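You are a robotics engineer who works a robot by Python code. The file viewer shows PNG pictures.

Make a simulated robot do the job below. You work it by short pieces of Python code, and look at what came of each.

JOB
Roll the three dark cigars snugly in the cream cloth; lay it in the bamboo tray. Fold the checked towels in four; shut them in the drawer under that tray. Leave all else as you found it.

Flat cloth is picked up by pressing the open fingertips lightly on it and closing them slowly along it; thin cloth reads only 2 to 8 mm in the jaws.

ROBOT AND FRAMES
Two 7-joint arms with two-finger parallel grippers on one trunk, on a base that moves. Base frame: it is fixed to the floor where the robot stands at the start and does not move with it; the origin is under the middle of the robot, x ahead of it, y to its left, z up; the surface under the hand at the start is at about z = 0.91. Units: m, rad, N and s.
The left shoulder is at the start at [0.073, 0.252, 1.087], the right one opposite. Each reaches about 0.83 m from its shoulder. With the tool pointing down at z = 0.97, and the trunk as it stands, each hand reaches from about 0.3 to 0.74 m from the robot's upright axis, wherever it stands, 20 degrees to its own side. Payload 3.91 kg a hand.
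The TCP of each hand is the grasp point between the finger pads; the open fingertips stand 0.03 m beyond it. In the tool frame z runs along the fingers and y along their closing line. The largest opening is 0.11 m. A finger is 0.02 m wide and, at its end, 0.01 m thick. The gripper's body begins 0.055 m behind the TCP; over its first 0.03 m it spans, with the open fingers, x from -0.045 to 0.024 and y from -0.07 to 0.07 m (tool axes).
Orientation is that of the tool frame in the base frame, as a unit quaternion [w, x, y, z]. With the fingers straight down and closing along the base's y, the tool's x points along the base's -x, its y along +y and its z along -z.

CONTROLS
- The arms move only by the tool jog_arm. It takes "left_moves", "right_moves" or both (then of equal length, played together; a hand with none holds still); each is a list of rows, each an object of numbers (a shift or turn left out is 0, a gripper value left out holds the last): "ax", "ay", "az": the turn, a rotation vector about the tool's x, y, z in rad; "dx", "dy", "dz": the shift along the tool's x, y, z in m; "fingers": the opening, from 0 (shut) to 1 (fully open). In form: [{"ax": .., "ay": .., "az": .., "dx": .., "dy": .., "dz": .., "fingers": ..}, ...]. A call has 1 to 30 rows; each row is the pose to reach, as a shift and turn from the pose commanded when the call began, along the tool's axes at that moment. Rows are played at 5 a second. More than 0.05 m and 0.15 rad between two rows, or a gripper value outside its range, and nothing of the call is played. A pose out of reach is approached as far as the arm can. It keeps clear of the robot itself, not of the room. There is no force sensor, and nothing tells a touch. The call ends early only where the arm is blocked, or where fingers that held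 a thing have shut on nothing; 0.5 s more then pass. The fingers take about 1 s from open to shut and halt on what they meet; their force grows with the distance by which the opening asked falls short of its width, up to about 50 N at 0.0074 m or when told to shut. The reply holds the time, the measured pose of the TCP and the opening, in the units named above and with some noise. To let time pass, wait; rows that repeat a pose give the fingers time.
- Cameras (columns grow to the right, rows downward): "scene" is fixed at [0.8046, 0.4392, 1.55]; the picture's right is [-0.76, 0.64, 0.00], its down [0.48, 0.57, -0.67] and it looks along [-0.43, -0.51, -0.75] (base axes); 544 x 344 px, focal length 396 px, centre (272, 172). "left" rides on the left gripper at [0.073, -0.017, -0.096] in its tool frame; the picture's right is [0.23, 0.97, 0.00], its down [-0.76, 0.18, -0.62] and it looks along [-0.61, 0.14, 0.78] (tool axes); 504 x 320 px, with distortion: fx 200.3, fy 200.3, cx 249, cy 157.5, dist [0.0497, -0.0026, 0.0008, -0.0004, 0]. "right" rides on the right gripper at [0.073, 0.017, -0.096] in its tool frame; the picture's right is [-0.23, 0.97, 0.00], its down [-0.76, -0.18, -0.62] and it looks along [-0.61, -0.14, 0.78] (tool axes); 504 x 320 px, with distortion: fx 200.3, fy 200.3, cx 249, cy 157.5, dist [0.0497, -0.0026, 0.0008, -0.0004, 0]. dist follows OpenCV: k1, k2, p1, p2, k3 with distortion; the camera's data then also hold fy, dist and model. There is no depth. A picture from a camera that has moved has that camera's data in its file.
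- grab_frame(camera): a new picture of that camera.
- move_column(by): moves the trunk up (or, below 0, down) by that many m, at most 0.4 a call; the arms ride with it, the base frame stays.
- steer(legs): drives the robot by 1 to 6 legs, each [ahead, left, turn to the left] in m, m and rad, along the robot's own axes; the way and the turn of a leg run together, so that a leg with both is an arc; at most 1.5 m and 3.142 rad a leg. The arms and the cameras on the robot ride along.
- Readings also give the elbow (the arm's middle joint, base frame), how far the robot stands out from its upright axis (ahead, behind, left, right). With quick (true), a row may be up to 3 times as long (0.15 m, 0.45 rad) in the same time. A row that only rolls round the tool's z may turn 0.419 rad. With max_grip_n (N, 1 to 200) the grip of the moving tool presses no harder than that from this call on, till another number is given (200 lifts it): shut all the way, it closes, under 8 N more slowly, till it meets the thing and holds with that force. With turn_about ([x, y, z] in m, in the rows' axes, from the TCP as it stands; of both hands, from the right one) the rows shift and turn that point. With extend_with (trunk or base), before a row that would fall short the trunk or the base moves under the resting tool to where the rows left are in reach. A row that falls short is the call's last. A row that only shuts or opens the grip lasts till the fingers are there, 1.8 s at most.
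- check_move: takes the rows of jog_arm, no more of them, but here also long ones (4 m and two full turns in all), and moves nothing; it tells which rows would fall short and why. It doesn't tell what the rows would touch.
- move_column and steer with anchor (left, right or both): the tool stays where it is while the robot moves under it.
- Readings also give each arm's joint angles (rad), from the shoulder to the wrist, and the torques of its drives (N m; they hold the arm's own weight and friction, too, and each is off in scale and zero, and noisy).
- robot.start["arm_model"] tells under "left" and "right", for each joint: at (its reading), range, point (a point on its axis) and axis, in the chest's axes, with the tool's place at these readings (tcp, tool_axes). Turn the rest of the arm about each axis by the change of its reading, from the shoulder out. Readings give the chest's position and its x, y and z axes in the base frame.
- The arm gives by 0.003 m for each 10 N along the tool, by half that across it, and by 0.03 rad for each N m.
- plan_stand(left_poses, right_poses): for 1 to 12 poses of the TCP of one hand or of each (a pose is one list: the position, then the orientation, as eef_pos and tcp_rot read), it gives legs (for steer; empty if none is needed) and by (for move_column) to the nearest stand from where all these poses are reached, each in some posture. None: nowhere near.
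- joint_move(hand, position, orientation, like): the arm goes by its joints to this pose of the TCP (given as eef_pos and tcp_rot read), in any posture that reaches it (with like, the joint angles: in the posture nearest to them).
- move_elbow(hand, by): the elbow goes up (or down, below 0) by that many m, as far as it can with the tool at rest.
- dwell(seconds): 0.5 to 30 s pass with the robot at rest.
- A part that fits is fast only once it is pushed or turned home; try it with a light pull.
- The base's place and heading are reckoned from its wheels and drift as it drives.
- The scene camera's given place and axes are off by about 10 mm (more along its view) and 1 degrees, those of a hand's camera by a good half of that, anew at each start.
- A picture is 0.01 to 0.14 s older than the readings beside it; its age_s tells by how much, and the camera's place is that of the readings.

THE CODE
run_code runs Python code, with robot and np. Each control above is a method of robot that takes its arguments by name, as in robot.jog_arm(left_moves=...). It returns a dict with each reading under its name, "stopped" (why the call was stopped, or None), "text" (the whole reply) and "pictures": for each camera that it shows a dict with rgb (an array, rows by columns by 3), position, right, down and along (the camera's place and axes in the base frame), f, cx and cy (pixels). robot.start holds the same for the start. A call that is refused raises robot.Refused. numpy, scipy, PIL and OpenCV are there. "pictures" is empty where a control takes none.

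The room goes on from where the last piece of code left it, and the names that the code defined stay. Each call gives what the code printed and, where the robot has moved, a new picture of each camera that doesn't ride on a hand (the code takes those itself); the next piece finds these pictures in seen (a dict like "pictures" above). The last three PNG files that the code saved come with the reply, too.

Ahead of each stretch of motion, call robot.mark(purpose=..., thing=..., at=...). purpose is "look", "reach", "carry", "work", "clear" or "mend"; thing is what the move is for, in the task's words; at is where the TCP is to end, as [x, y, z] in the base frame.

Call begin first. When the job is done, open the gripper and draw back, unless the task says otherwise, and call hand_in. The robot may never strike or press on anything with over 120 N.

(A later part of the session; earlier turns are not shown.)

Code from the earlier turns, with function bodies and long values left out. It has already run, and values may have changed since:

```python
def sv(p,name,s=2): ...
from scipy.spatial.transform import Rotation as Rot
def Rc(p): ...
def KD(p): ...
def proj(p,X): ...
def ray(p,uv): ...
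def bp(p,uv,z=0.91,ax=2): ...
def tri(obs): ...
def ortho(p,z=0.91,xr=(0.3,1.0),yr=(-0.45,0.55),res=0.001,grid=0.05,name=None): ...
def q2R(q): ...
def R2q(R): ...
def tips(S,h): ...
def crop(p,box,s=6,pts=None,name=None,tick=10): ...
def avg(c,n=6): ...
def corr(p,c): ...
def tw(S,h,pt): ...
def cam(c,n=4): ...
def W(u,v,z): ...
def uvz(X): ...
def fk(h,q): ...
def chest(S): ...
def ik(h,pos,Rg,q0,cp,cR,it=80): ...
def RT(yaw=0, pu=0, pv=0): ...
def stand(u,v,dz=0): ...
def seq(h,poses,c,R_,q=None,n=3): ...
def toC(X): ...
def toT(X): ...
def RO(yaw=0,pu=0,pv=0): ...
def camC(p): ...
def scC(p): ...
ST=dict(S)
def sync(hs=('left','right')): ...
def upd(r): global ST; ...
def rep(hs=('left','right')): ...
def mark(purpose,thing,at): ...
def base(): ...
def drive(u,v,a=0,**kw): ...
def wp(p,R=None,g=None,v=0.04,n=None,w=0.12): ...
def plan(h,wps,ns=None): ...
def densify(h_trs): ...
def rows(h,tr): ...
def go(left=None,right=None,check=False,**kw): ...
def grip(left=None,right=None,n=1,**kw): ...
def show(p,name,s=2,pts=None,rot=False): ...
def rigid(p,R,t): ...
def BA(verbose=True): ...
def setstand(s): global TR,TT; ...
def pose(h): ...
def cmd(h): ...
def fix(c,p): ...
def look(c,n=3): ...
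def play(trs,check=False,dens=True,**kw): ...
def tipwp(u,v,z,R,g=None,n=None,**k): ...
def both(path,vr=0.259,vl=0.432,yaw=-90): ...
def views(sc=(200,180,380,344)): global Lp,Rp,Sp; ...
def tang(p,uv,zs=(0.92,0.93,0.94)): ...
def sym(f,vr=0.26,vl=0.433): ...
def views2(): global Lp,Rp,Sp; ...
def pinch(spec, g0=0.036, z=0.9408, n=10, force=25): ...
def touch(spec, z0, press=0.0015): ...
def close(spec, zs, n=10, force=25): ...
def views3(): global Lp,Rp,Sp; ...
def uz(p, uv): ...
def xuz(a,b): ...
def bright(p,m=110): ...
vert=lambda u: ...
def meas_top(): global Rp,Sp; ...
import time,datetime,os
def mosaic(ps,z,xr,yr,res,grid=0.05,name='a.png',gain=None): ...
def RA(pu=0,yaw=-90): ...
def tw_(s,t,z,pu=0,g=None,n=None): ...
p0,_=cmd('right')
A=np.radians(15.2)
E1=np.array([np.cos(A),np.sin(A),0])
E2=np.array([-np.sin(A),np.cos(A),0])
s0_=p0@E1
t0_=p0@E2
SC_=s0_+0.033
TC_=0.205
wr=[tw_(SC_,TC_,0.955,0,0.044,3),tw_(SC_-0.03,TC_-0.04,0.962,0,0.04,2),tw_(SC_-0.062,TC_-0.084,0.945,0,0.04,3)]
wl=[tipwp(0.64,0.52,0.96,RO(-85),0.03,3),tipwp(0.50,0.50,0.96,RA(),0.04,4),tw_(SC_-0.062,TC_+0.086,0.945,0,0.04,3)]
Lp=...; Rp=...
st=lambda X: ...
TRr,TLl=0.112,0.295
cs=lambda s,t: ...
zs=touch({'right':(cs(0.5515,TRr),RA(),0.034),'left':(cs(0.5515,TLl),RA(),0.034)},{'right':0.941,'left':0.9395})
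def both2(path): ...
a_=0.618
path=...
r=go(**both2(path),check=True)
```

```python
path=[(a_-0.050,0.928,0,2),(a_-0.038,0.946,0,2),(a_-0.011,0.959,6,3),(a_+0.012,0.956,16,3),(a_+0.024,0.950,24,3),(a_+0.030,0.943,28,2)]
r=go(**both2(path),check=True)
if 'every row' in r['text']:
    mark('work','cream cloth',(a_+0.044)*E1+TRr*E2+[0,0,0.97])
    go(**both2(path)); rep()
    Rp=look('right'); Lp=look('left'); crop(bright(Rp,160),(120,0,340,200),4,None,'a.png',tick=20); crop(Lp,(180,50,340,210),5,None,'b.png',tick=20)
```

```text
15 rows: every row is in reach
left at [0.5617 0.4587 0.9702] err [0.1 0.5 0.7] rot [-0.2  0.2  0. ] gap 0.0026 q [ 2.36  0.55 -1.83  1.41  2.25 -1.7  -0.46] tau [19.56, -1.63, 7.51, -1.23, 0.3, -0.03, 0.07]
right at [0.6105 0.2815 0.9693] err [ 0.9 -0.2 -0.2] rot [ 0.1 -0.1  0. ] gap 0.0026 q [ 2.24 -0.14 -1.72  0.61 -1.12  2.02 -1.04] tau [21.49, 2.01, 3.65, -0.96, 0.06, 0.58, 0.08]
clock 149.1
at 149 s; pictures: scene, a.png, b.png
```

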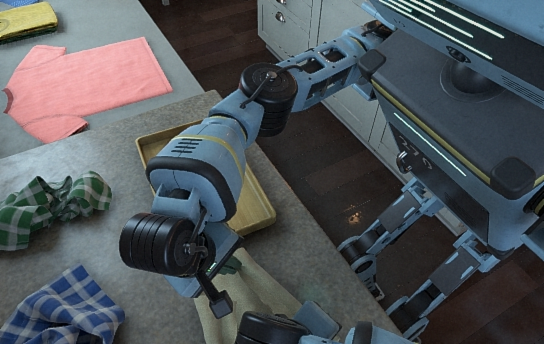

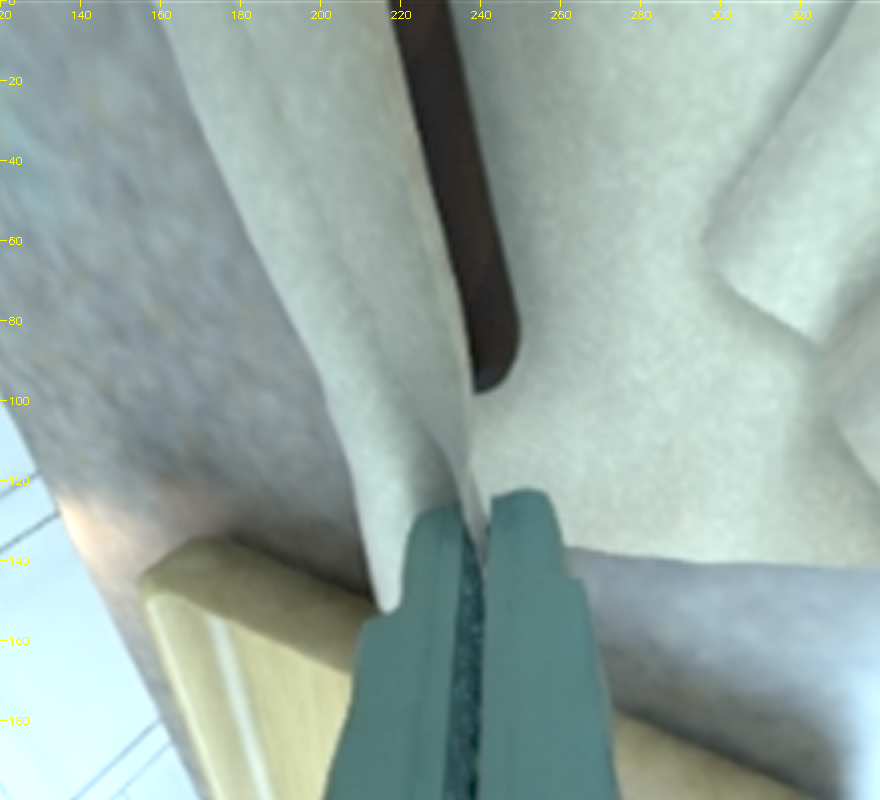

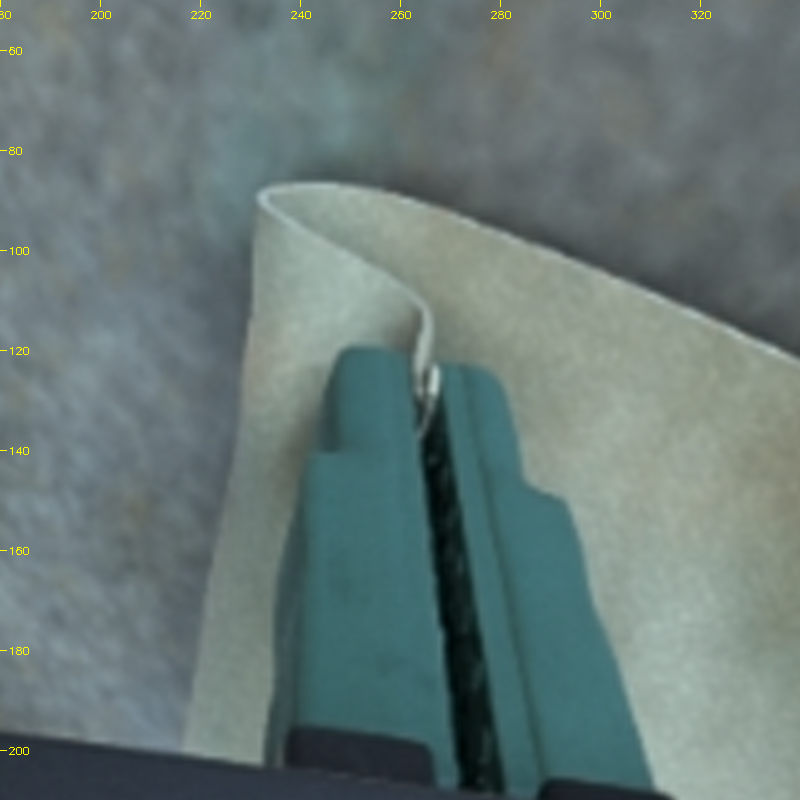

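```python
print('front',st(bp(Rp,[(232,2),(249.5,80)],0.9215)),'rear',[st(bp(Rp,[(160,2),(202,100)],z)) for z in(0.92,0.93,0.94)],'ridge',st(bp(Rp,[(217,2),(236,80)],0.95)))
print('dogear',st(bp(Rp,[(296,60),(325,88),(330,2)],0.92)))
```

```text
front [[0.6495, 0.1841], [0.6499, 0.1431]] rear [[[0.5972, 0.1933], [0.5998, 0.1286]], [[0.6075, 0.1927], [0.61, 0.1334]], [[0.6179, 0.192], [0.6201, 0.1381]]] ridge [[0.6596, 0.1857], [0.659, 0.1537]]
dogear [[0.6816, 0.1519], [0.6974, 0.135], [0.6987, 0.1741]]
at 149 s; pictures: none, as the robot has not moved
```

```python
mark('clear','cream cloth',(a_+0.07)*E1+0.13*E2+[0,0,0.985])
f=lambda t:[tw_(a_+0.023,t,0.945,28,None,3),tw_(a_+0.024,t,0.946,28,0.02,3),tw_(a_+0.042,t,0.958,18,0.024,3),tw_(a_+0.078,t,0.958,0,0.036,4)]
r=go(right=f(TRr),left=f(TLl),check=True)
if 'every row' in r['text']:
    go(right=f(TRr),left=f(TLl)); rep()
    Rp=look('right'); Lp=look('left'); crop(bright(Rp,160),(60,0,420,200),3,None,'a.png',tick=20); crop(Lp,(80,30,380,210),4,None,'b.png',tick=20)
```

```text
13 rows: every row is in reach
left at [0.5944 0.4681 0.9881] err [0.1 0.9 0.1] rot [-0.2 -0.  -0.2] gap 0.0362 q [ 2.51  0.6  -1.87  1.64  1.9  -1.48 -0.33] tau [17.9, -1.52, 7.57, -2.19, -0.02, 0.13, 0.02]
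right at [0.6434 0.2901 0.9879] err [ 1.2 -0.5 -0.1] rot [-0.2 -0.  -0. ] gap 0.0357 q [ 2.38  0.07 -1.74  1.08 -1.26  1.57 -0.86] tau [20.53, 1.91, 6.37, -2.33, 0.03, 0.32, 0.05]
clock 157.4
at 157 s; pictures: scene, a.png, b.png
```

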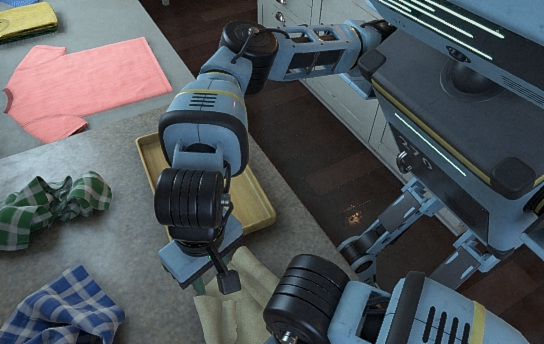

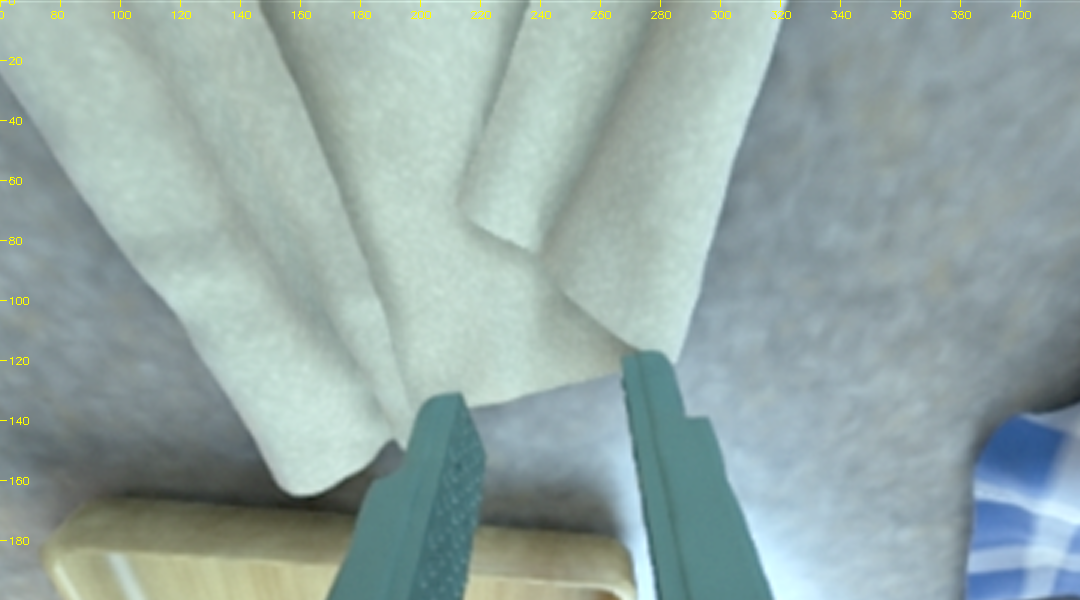

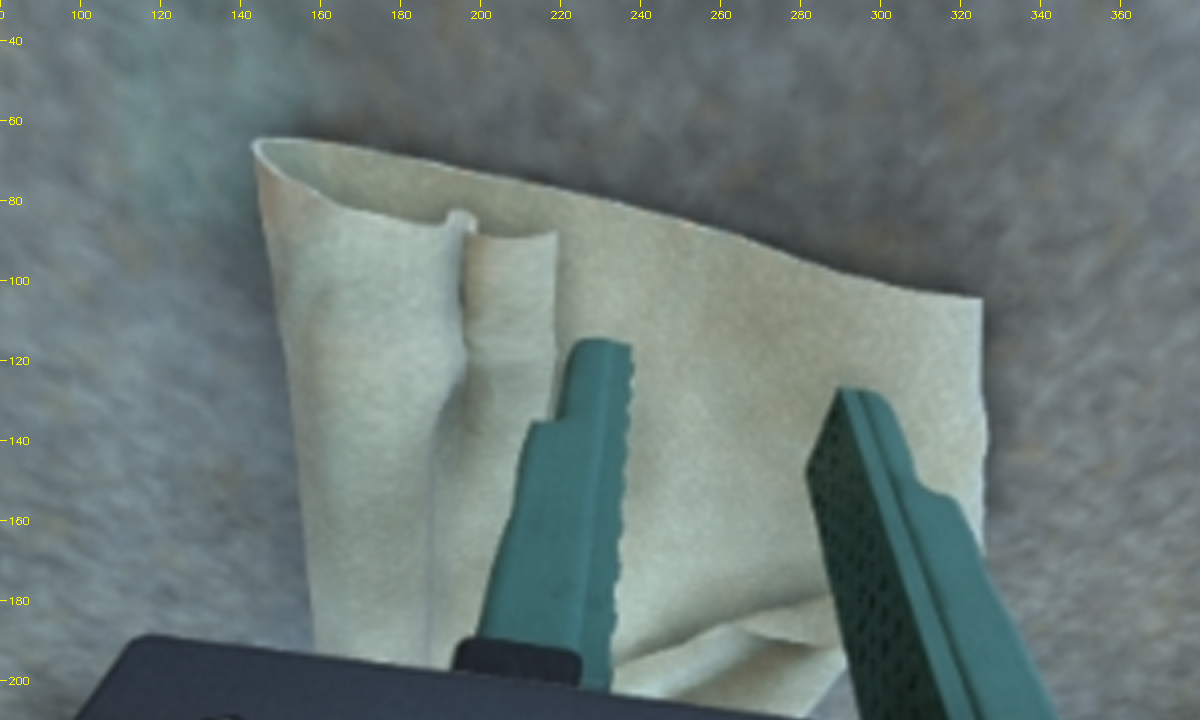

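```python
print('flap end L',[st(bp(Lp,[(218.5,88),(218,125)],z)) for z in(0.915,0.925)],'R',[st(bp(Rp,[(146,2),(180,80),(196,135)],z)) for z in(0.915,0.925)])
print('rear L',[st(bp(Lp,[(148,100),(157,185)],z)) for z in(0.92,0.93,0.94)],'R',[st(bp(Rp,[(62,28),(118,103)],z)) for z in(0.92,0.93,0.94)])
print('L corner',[st(bp(Lp,[(325,104),(326,140),(325,165),(287,179),(235,195),(290,195)],z)) for z in(0.915,0.93)])
print('R dog',st(bp(Rp,[(212,68),(240,84),(285,121),(322,2),(236,2),(272,10)],0.92)))
Sp=look('scene'); crop(Sp,(170,220,370,344),5,None,'c.png');
```

```text
flap end L [[[0.6592, 0.3056], [0.6629, 0.2705]], [[0.6598, 0.3095], [0.6634, 0.2764]]] R [[[0.6539, 0.1947], [0.6535, 0.1471], [0.6462, 0.0972]], [[0.6577, 0.1942], [0.6574, 0.1495], [0.6505, 0.1026]]]
rear L [[[0.6034, 0.2843], [0.6042, 0.1794]], [[0.6075, 0.2896], [0.6082, 0.191]], [[0.6115, 0.2948], [0.6123, 0.2027]]] R [[[0.5975, 0.1929], [0.5997, 0.1419]], [[0.605, 0.1924], [0.607, 0.1447]], [[0.6125, 0.192], [0.6144, 0.1475]]]
L corner [[[0.7529, 0.3115], [0.7711, 0.2765], [0.7851, 0.2455], [0.7513, 0.2157], [0.6963, 0.1747], [0.7644, 0.1895]], [[0.7455, 0.3167], [0.7622, 0.2848], [0.7748, 0.2566], [0.7441, 0.2294], [0.6939, 0.1921], [0.756, 0.2055]]]
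R dog [[0.6819, 0.1511], [0.699, 0.1355], [0.7295, 0.0957], [0.76, 0.1712], [0.7089, 0.1832], [0.7298, 0.1745]]
at 157 s; pictures: c.png
```

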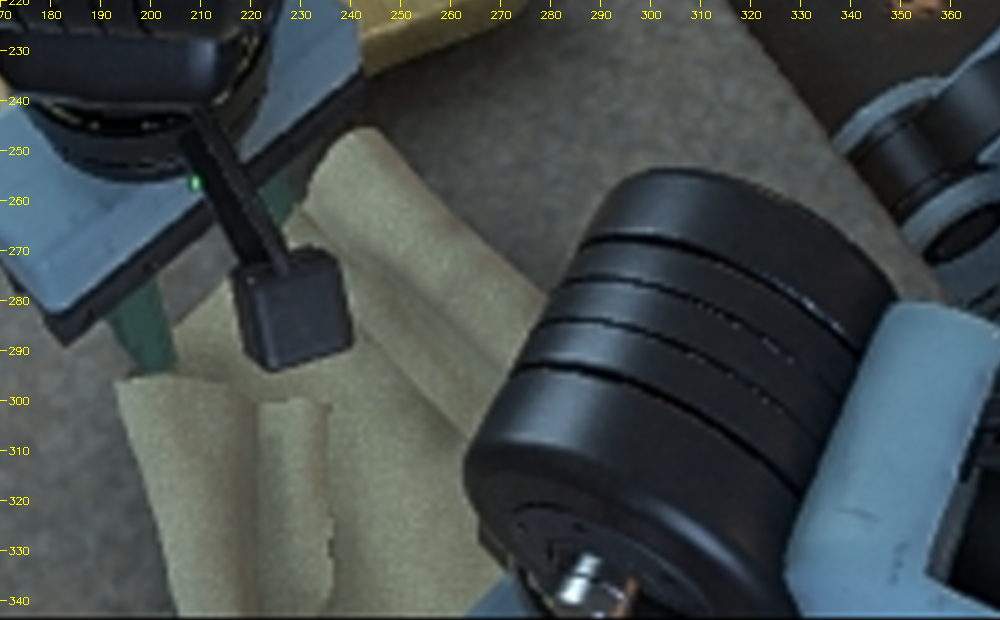

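```python
def RB(yaw=0,pu=0,pv=0): return Rot.from_euler('z',A).as_matrix()@RO(-90+yaw,pu,pv)
def tb(s,t,z,R,g=None,n=None):
    p=s*E1+t*E2; return tipwp(p[0],p[1],z,R,g,n)
Rr_=RB(-35,0,-6); Rl_=RB(0,0,10)
wr=[tb(0.699,0.150,0.94,Rr_,0.036,5),tb(0.699,0.153,0.9175,Rr_,0.036,3)]
wl=[tb(0.751,0.288,0.94,Rl_,0.038,5),tb(0.751,0.286,0.9145,Rl_,0.038,3)]
r=go(left=wl,right=wr,check=True)
```

```text
8 rows: every row is in reach
at 157 s; pictures: scene
```

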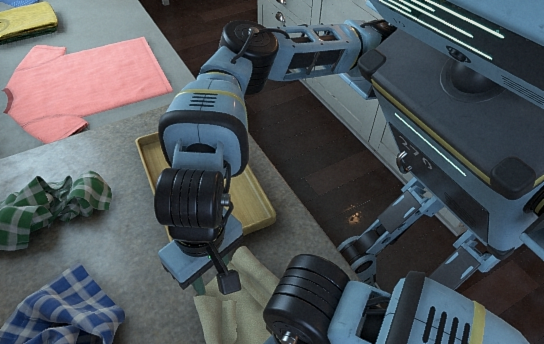

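```python
wl[-1]=tb(0.751,0.286,0.9115,Rl_,0.038,3)
mark('reach','cream cloth',wr[-1]['p'])
go(left=wl,right=wr); rep()
close({'right':(0,0),'left':-0.012*E1[:2]},{h:cmd(h)[0][2] for h in('left','right')},n=8)
Rp=look('right'); Lp=look('left'); crop(bright(Rp,160),(120,0,380,200),3,None,'a.png',tick=20); crop(Lp,(140,30,380,210),4,None,'b.png',tick=20);
```

```text
left at [0.648  0.4785 0.9413] err [-0.4  0.6  0.2] rot [-0.2  0.1 -0.1] gap 0.036 q [ 2.36  0.62 -1.84  1.47  1.87 -1.32 -0.5 ] tau [18.93, -1.41, 7.75, -1.23, 0.07, 0.19, 0.0]
right at [0.636  0.3272 0.9474] err [ 0.7 -0.6  0.1] rot [ 0.1  0.2 -0. ] gap 0.0357 q [ 2.31  0.03 -1.75  1.07 -1.23  1.44 -0.22] tau [20.57, 1.87, 6.29, -1.75, -0.01, 0.04, 0.03]
clock 159.3
right at [0.6357 0.327  0.9478] err [ 0.5 -0.9  0.5] rot [ 0.2 -0.1 -0.1] gap 0.002 q [ 2.31  0.03 -1.75  1.07 -1.23  1.44 -0.22] tau [19.24, 0.76, 5.5, -1.55, 0.04, 0.23, 0.01]
left at [0.637  0.4751 0.9416] err [0.3 0.3 0.5] rot [-0.1  0.2  0.1] gap 0.0032 q [ 2.37  0.64 -1.84  1.53  1.87 -1.31 -0.47] tau [18.64, -1.94, 7.83, -1.45, 0.05, 0.19, 0.01]
clock 161.7
at 162 s; pictures: scene, a.png, b.png
```

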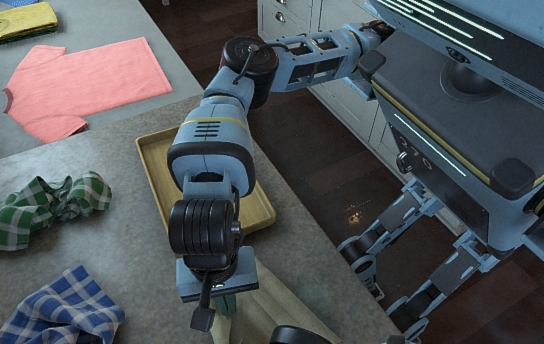

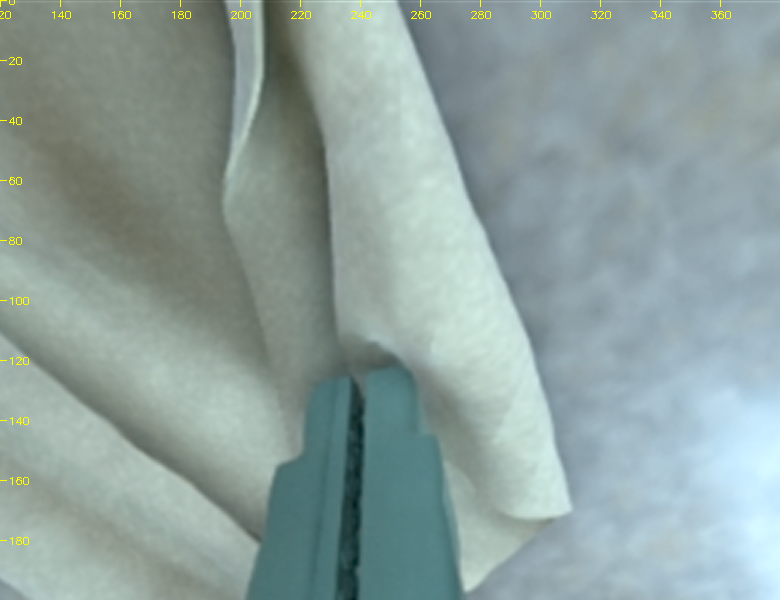

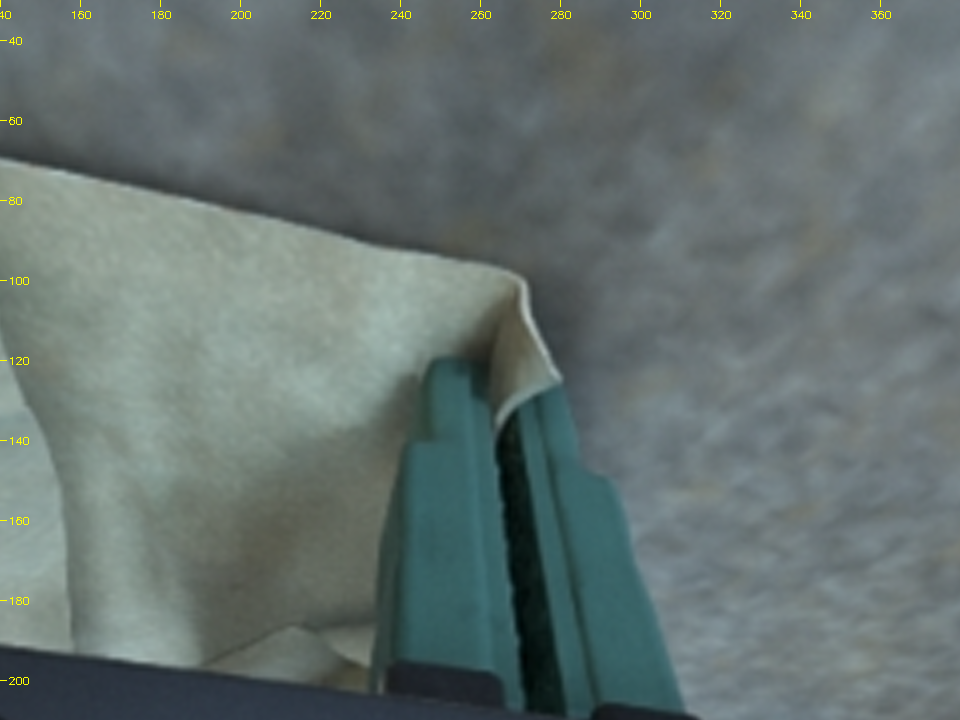

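```python
H=0.638
def inv(l,phi,r=0.0105):
    p=np.radians(phi); f=l-r*p
    return H+r*np.sin(p)+f*np.cos(p), 0.912+r-r*np.cos(p)+f*np.sin(p)
lR,lL=0.156,0.099
wr=[tb(0.705,0.148,0.95,RB(-30,0,-5),None,3),tb(0.712,0.128,1.01,RB(-15,-5,-3),None,3),tb(inv(lR,70)[0],0.113,inv(lR,70)[1],RB(0,-3),None,3),tb(inv(lR,90)[0],0.112,inv(lR,90)[1],RB(),None,3)]
wl=[tb(0.736,0.286,0.93,RB(0,0,8),None,3),tb(inv(lL,42)[0],0.286,inv(lL,42)[1],RB(0,0,6),None,3),tb(inv(lL,70)[0],0.286,inv(lL,70)[1],RB(0,0,6),None,3),tb(inv(lL,90)[0],0.286,inv(lL,90)[1],RB(0,0,6),None,3)]
r=go(left=wl,right=wr,check=True)
if 'every row' in r['text']:
    mark('work','cream cloth',wr[-1]['p'])
    go(left=wl,right=wr); rep()
    Rp=look('right'); Lp=look('left'); crop(bright(Rp,160),(120,0,380,200),3,None,'a.png',tick=20); crop(Lp,(160,30,380,210),4,None,'b.png',tick=20);
```

```text
12 rows: every row is in reach
left at [0.5506 0.4498 1.0357] err [0.6 0.7 0.8] rot [-0.3  0.1  0.1] gap 0.0032 q [ 2.59  0.68 -1.8   1.8   1.98 -1.46 -0.22] tau [15.29, -2.52, 7.44, -3.0, 0.0, -0.03, -0.03]
right at [0.5973 0.2771 1.0915] err [ 0.8 -1.  -0.5] rot [-0.   0.2 -0. ] gap 0.0017 q [ 2.55  0.15 -1.65  1.21 -1.16  1.72 -0.77] tau [18.57, 2.67, 6.25, -2.99, -0.02, 0.52, -0.02]
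clock 164.6
at 166 s; pictures: scene, a.png, b.png
```

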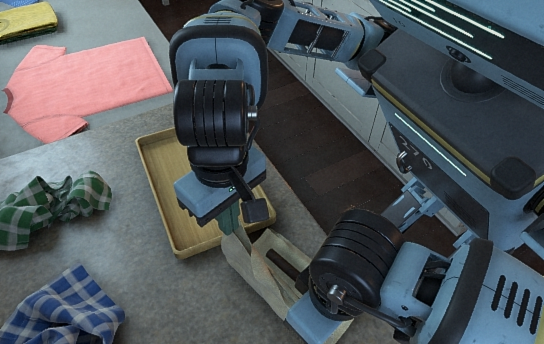

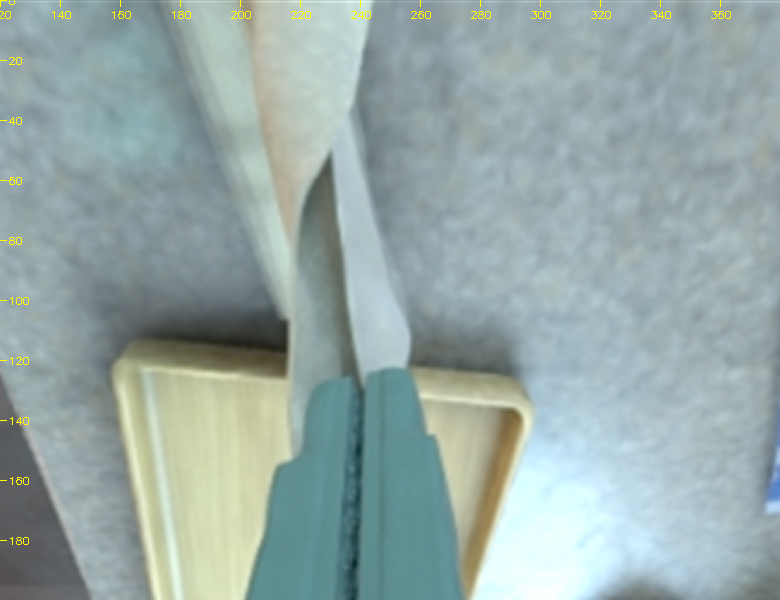

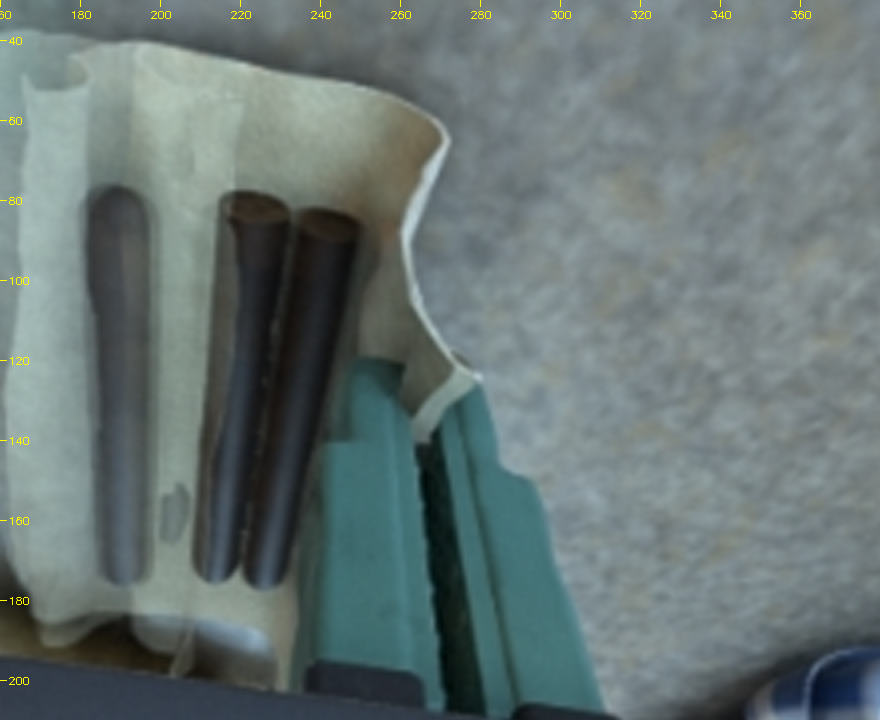

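```python
time.sleep(1.0)
Lp=look('left'); Sp=look('scene'); Rp=look('right'); crop(Lp,(130,20,330,210),4,None,'b.png',tick=20); crop(Sp,(200,210,370,344),5,None,'c.png',tick=20);
```

```text
at 166 s; pictures: b.png, c.png
```

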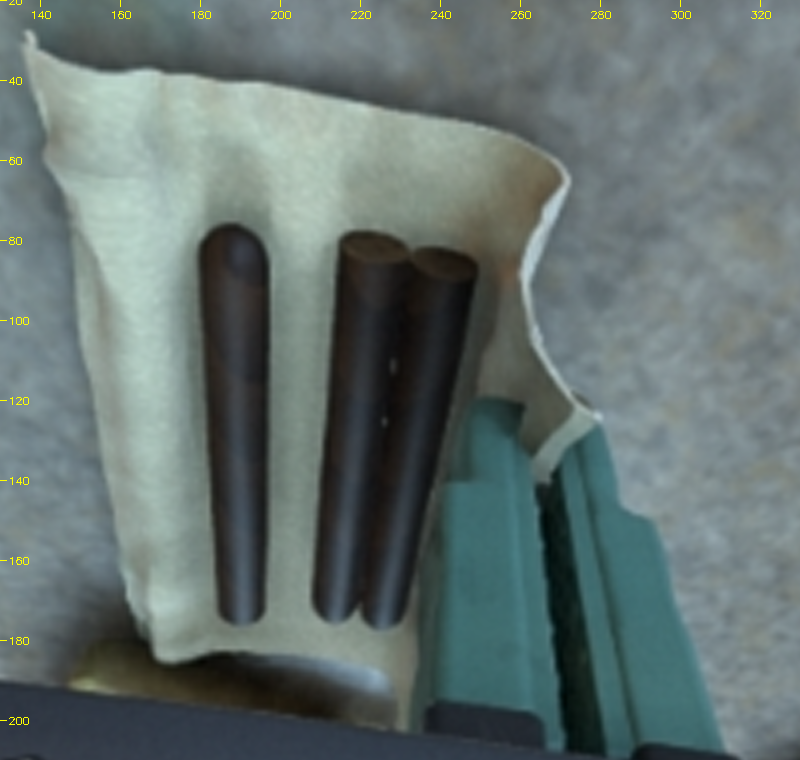

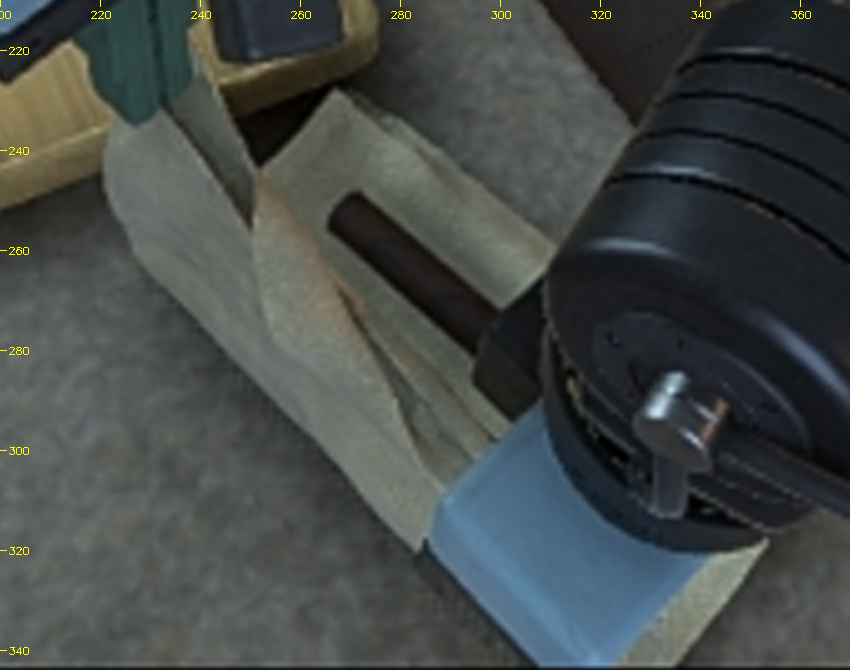

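```python
print(st(bp(Lp,[(188,85),(190,172),(223,82),(213,170),(241,86),(226,171)],0.9215)))
wr=[tb(0.715,0.112,1.04,RB(0,-15),None,3),tb(0.772,0.112,0.98,RB(0,-28),None,3),tb(0.792,0.112,0.925,RB(0,-30),None,3),tb(0.795,0.112,0.927,RB(0,-30),0.024,2),tb(0.778,0.112,0.965,RB(0,-24),0.03,2)]
wl=[tb(0.70,0.286,0.992,RB(0,-22,4),None,3),tb(0.735,0.286,0.96,RB(0,-42,2),None,3),tb(0.745,0.286,0.934,RB(0,-48),None,3),tb(0.743,0.286,0.938,RB(0,-48),0.024,2),tb(0.715,0.29,0.97,RB(0,-38),0.03,2)]
r=go(left=wl,right=wr,check=True)
if 'every row' in r['text']:
    mark('mend','cream cloth',wr[2]['p'])
    go(left=wl,right=wr); rep()
    Rp=look('right'); Lp=look('left'); Sp=look('scene'); show(Lp,'b.png',2); crop(Sp,(140,220,370,344),4,None,'c.png',tick=20);
```

```text
[[0.578, 0.2666], [0.5818, 0.1265], [0.6129, 0.2782], [0.6155, 0.1394], [0.6317, 0.2783], [0.6349, 0.1419]]
13 rows: every row is in reach
left at [0.5953 0.4628 0.9934] err [-0.8  0.3 -0.3] rot [ 0.   0.1 -0.2] gap 0.0296 q [ 2.62  0.62 -2.    2.08  1.21 -1.36  0.19] tau [15.91, -1.64, 7.32, -2.5, -0.71, -0.1, 0.06]
right at [0.7107 0.3085 0.9927] err [ 1.  -0.3  0.3] rot [ 0.1  0.2 -0.1] gap 0.0299 q [ 2.38  0.09 -1.77  1.13 -1.54  1.23 -0.77] tau [20.13, 1.09, 6.35, -2.45, -0.22, -0.07, 0.04]
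clock 168.6
at 169 s; pictures: scene, b.png, c.png
```

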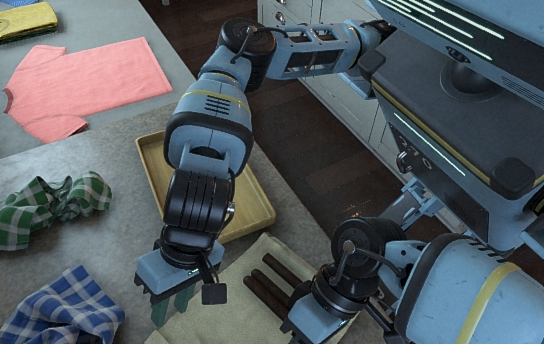

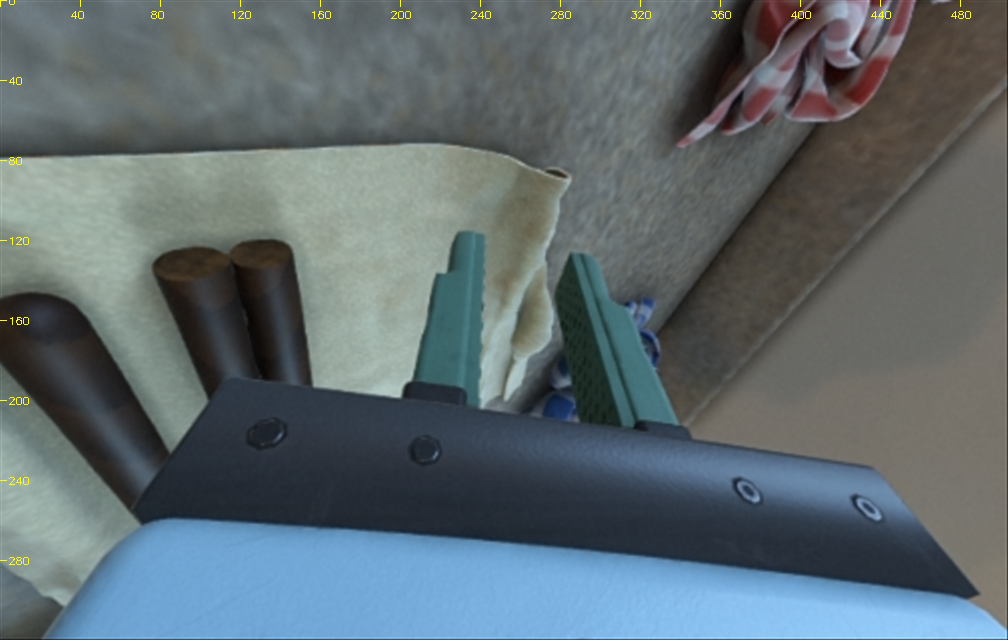

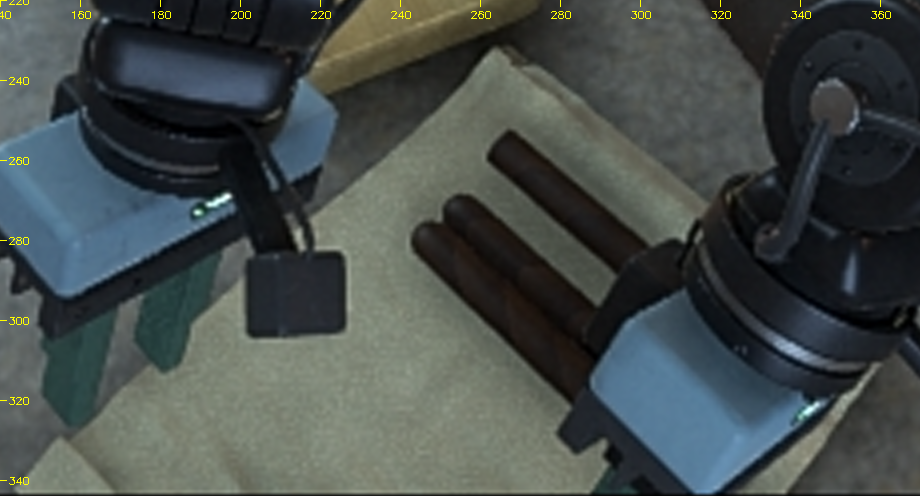

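```python
c_=bp(Sp,[(265,256.5),(299,285.5)],0.9215); print(st(c_),st(bp(Sp,[(255,272.5),(246.5,279),(285,317)],0.9215)),st(bp(Lp,[(96,132),(130,126.5),(20,160)],0.9215)))
wr=[tb(0.68,0.15,0.975,RB(0,-10),0.03,3),tb(0.59,0.198,0.96,RB(0,0),0.028,4),tb(0.582,0.201,0.943,RB(0,0),0.028,2)]
wl=[tb(0.66,0.35,0.985,RB(0,-20,8),0.034,3),tb(0.575,0.385,0.975,RB(0,0,18),0.034,4),tb(0.565,0.385,0.97,RB(0,0,20),0.034,2)]
r=go(left=wl,right=wr,check=True)
if 'every row' in r['text']:
    mark('mend','dark cigar',wr[-1]['p'])
    go(left=wl,right=wr); rep()
    Rp=look('right'); Lp=look('left'); crop(bright(Rp,160),(100,0,400,220),3,None,'a.png',tick=20)
```

```text
[[0.5917, 0.1279], [0.5889, 0.2071]] [[0.6254, 0.1379], [0.6439, 0.1366], [0.6441, 0.2275]] [[0.6239, 0.2806], [0.6419, 0.2812], [0.5903, 0.2699]]
9 rows: every row is in reach
left at [0.442  0.5297 0.9994] err [0.4 0.1 1.2] rot [0.1 0.4 0.1] gap 0.0336 q [ 2.52  1.23 -1.72  2.31  1.92 -1.33 -0.23] tau [10.46, -4.35, 6.92, -1.62, 0.04, 0.38, 0.01]
right at [0.5102 0.3462 0.9723] err [ 1.3 -0.4 -0.7] rot [ 0.2 -0.1 -0. ] gap 0.0299 q [ 2.42  0.09 -1.71  1.58 -1.26  1.46 -0.39] tau [17.41, 2.69, 7.3, -2.45, 0.16, 0.17, 0.06]
clock 171.1
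at 171 s; pictures: scene, a.png
```

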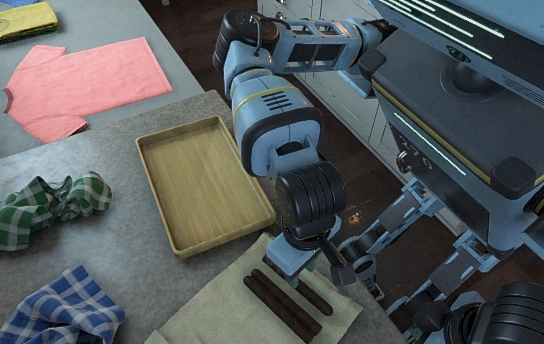

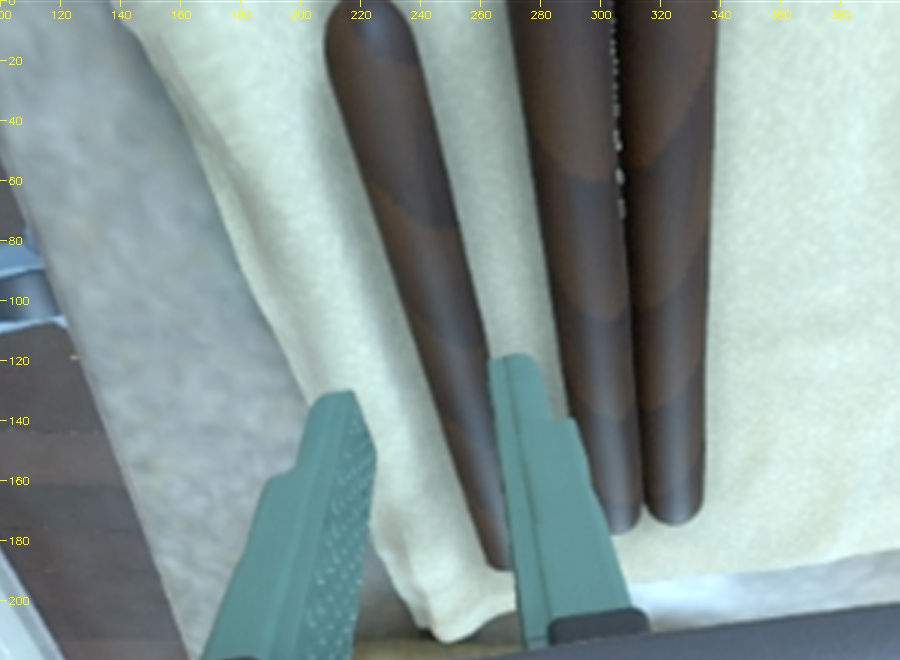

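```python
lo=np.array(st(bp(Rp,[(224,17),(248,100)],0.9215))); gr=np.array(st(bp(Rp,[(304.5,20),(307.5,72),(313.5,165)],0.9215))); ed=np.array(st(bp(Rp,[(143,12),(180,88),(240,205)],0.914))); print(lo,gr,ed)
tm=lo[0,1]+0.009-0.074; k=(lo[1,0]-lo[0,0])/(lo[0,1]-lo[1,1]); sl=lo[0,0]+k*(lo[0,1]-tm); yl=np.degrees(np.arctan(k))
kg=(gr[2,0]-gr[0,0])/(gr[0,1]-gr[2,1]); TG=0.2065; sg=gr[0,0]+kg*(gr[0,1]-TG); yg=np.degrees(np.arctan(kg)); print(sl,tm,yl,sg,yg)
go(right=[tb(sl-0.001,tm,0.935,RB(yl),0.026,2),tb(sl-0.001,tm,0.9178,RB(yl),0.026,3)])
go(right=[tb(sl-0.001,tm,0.9178,RB(yl),0.014,2),tb(sl-0.001,tm,0.9178,RB(yl),0.014,2)],max_grip_n=8); rep(['right'])
assert 0.015<ST['right_finger_gap']<0.02
mark('carry','dark cigar',sg*E1+TG*E2+[0,0,0.963])
go(right=[tb(sl,tm+0.002,0.94,RB(yl),None,2),tb(sg-0.002,TG,0.944,RB(yg),None,3),tb(sg-0.001,TG,0.9335,RB(yg),None,3)])
grip(right=0.024); rep(['right'])
Rp=look('right'); crop(bright(Rp,160),(100,0,400,220),3,None,'a.png',tick=20);
```

```text
[[0.5873 0.2679]
 [0.5896 0.2179]] [[0.6317 0.2562]
 [0.6324 0.2274]
 [0.6342 0.1438]] [[0.5413 0.2795]
 [0.5427 0.2347]
 [0.5519 0.0951]]
0.59029 0.20290000000000002 2.633749233537352 0.6328054270462634 1.2741622358358689
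right at [0.5165 0.3499 0.9479] err [ 1.1 -0.4  0.1] rot [ 0.3 -0.  -0. ] gap 0.0174 q [ 2.38  0.07 -1.73  1.56 -1.3   1.44 -0.44] tau [17.4, 1.88, 7.45, -2.13, -0.01, 0.22, 0.07]
clock 174.0
right at [0.5569 0.3643 0.9633] err [ 1.4 -0.7 -0.2] rot [-0.2 -0.   0. ] gap 0.0244 q [ 2.37 -0.01 -1.71  1.33 -1.28  1.5  -0.56] tau [18.47, 1.43, 7.1, -2.01, -0.1, 0.2, 0.05]
clock 176.6
at 177 s; pictures: scene, a.png
```

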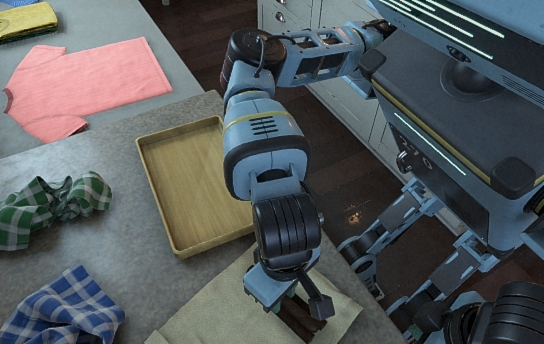

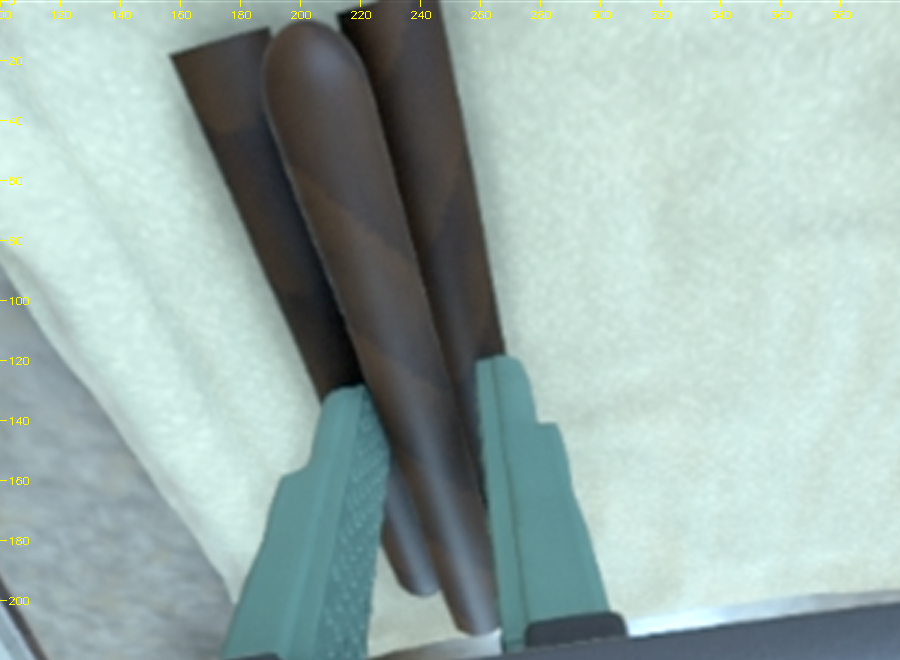

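```python
e=np.array(st(bp(Rp,[(157,19),(206,133),(247,2),(268,118)],0.9215))); print(e); sm=(e[1,0]+e[3,0])/2
mark('mend','dark cigars',sm*E1+TG*E2+[0,0,0.947])
Rg=RB(yg)
go(right=[tb(sg-0.001,TG,0.939,Rg,0.026,1),tb(sm-0.001,TG,0.94,Rg,0.056,3),tb(sm-0.001,TG,0.9185,Rg,0.056,3),tb(sm-0.001,TG,0.9185,Rg,0.046,2),tb(sm-0.001,TG,0.918,Rg,0.033,5)]); rep(['right'])
Rp=look('right'); crop(bright(Rp,160),(100,0,400,220),2,None,'a.png',tick=20);
```

```text
[[0.6017 0.2793]
 [0.6033 0.2079]
 [0.6497 0.2771]
 [0.6512 0.2107]]
right at [0.5513 0.3636 0.9482] err [1.1 0.1 0.2] rot [-0.2 -0.   0.1] gap 0.0536 q [ 2.37 -0.   -1.74  1.37 -1.28  1.46 -0.54] tau [18.16, 1.69, 7.04, -1.79, 0.01, 0.19, 0.01]
clock 209.1
at 210 s; pictures: scene, a.png
```

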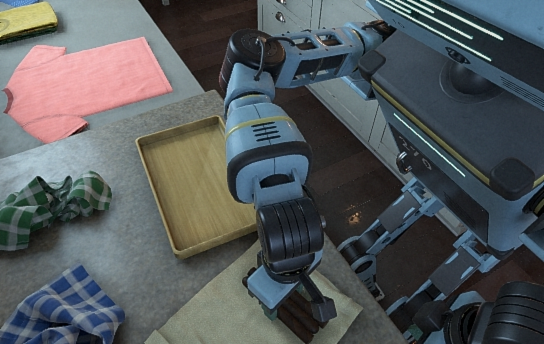

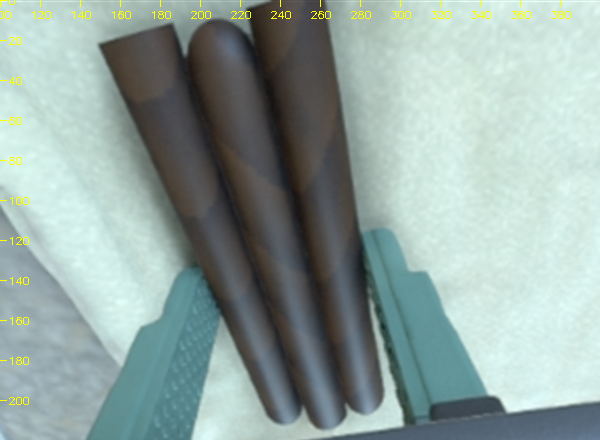

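```python
sm=pose('right')[0]@E1; print(sm); sr=sm-0.0177
Rq=RB(yg,-15)
mark('mend','dark cigar',(sr-0.03)*E1+TG*E2+[0,0,0.96])
go(right=[tb(sm-0.001,TG,0.9185,Rg,0.059,1),tb(sm-0.001,TG,0.942,Rg,0.055,2),tb(sr+0.004,TG,0.941,Rq,0.0,5),tb(sr+0.004,TG,0.9335,Rq,0.0,2)],max_grip_n=25)
z=0.9335
for k in range(4):
    e=pose('right')[0][2]-cmd('right')[0][2]; print(z,round(e*1000,1),ST['right_finger_gap'],ST['right_joint torques'][:3])
    if e>0.0006: break
    z-=0.001; go(right=[tb(sr+0.004,TG,z,Rq,0.0,1)])
```

```text
0.6273184162142474
0.9335 -0.5 0.0093 [16.78, 3.28, 7.37]
0.9325 -0.5 0.0 [16.5, 2.0, 6.69]
0.9315 -0.1 0.0 [15.79, 2.22, 6.03]
0.9305 1.1 0.0 [14.46, 1.26, 5.38]
at 214 s; pictures: scene
```

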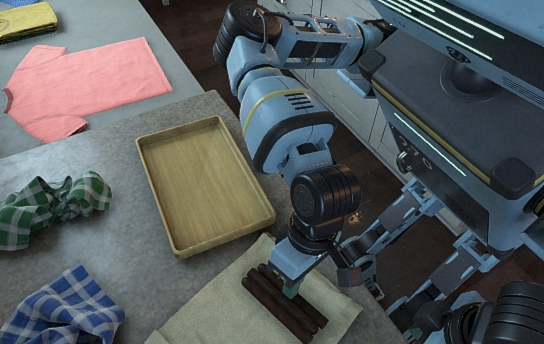

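```python
go(right=[tb(sr+0.004-0.026,TG,0.9283,Rq,0.0,5),tb(sr+0.004-0.031,TG,0.9283,Rq,0.0,1),tb(sr-0.025,TG,0.942,RB(yg,-8),0.01,2),tb(sr+0.008,TG,0.945,Rg,0.042,3)]); rep(['right'])
Rp=look('right'); crop(bright(Rp,160),(100,0,400,220),3,None,'a.png',tick=20);
```

```text
right at [0.5425 0.3608 0.9748] err [ 0.6 -0.4 -0.2] rot [ 0.  -0.2  0.3] gap 0.042 q [ 2.41  0.02 -1.71  1.4  -1.25  1.49 -0.52] tau [18.67, 3.16, 6.95, -2.38, -0.09, 0.11, 0.06]
clock 217.4
at 217 s; pictures: scene, a.png
```

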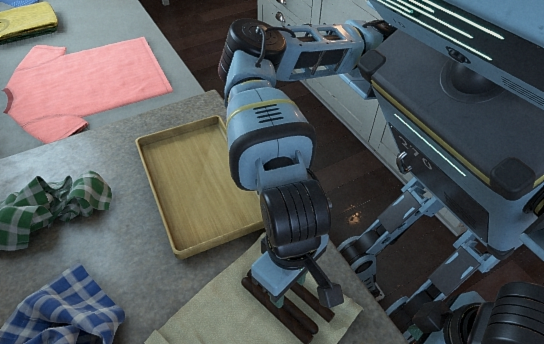

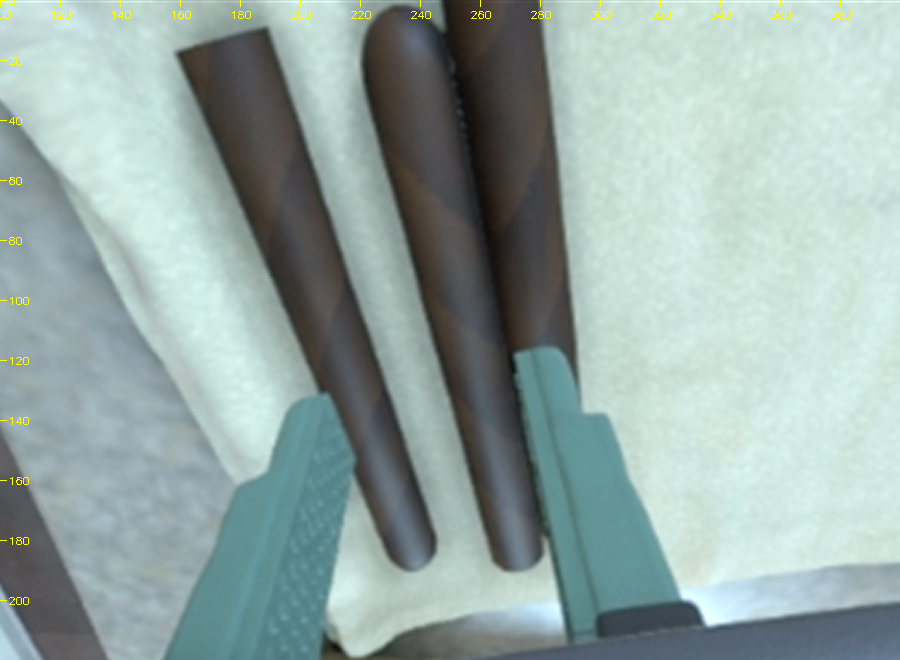

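```python
lo=np.array(st(bp(Rp,[(174,14),(236,180)],0.9215))); gr=np.array(st(bp(Rp,[(252,30),(268,105)],0.9215))); print(lo,gr)
kg=(gr[1,0]-gr[0,0])/(gr[0,1]-gr[1,1]); sg=gr[0,0]+kg*(gr[0,1]-TG); yg=1.0; Rg=RB(yg)
k=(lo[1,0]-lo[0,0])/(lo[0,1]-lo[1,1]); tm=lo[0,1]-0.074; sl=lo[0,0]+k*0.074; yl=np.degrees(np.arctan(k)); print(sg,np.degrees(np.arctan(kg)),sl,tm,yl)
mark('mend','dark cigars',sg*E1+TG*E2+[0,0,0.947])
go(right=[tb(sg-0.001,TG,0.938,Rg,0.042,2),tb(sg-0.001,TG,0.918,Rg,0.042,3)])
go(right=[tb(sg-0.001,TG,0.918,Rg,0.033,3)],max_grip_n=8); g1=ST['right_finger_gap']; sg=pose('right')[0]@E1
go(right=[tb(sg-0.001,TG,0.918,Rg,0.041,2),tb(sg-0.001,TG,0.938,Rg,0.04,2),tb(sl-0.001,tm,0.938,RB(yl),0.025,4)]); print('pair',g1,sg); rep(['right'])
Rp=look('right'); crop(bright(Rp,160),(100,0,400,220),3,None,'a.png',tick=20);
```

```text
[[0.5925 0.2801]
 [0.5954 0.1438]] [[0.6346 0.2643]
 [0.6376 0.2157]]
0.6381679012345678 3.5322945838907613 0.5940744680851064 0.2061 1.2188752351313035
pair 0.0354 0.6382252372075656
right at [0.5195 0.3537 0.9674] err [ 1.2 -0.7 -0.6] rot [ 0.3 -0.  -0. ] gap 0.0264 q [ 2.42  0.06 -1.72  1.52 -1.25  1.45 -0.44] tau [17.21, 1.89, 7.72, -2.74, 0.12, 0.32, 0.07]
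clock 222.1
at 222 s; pictures: scene, a.png
```

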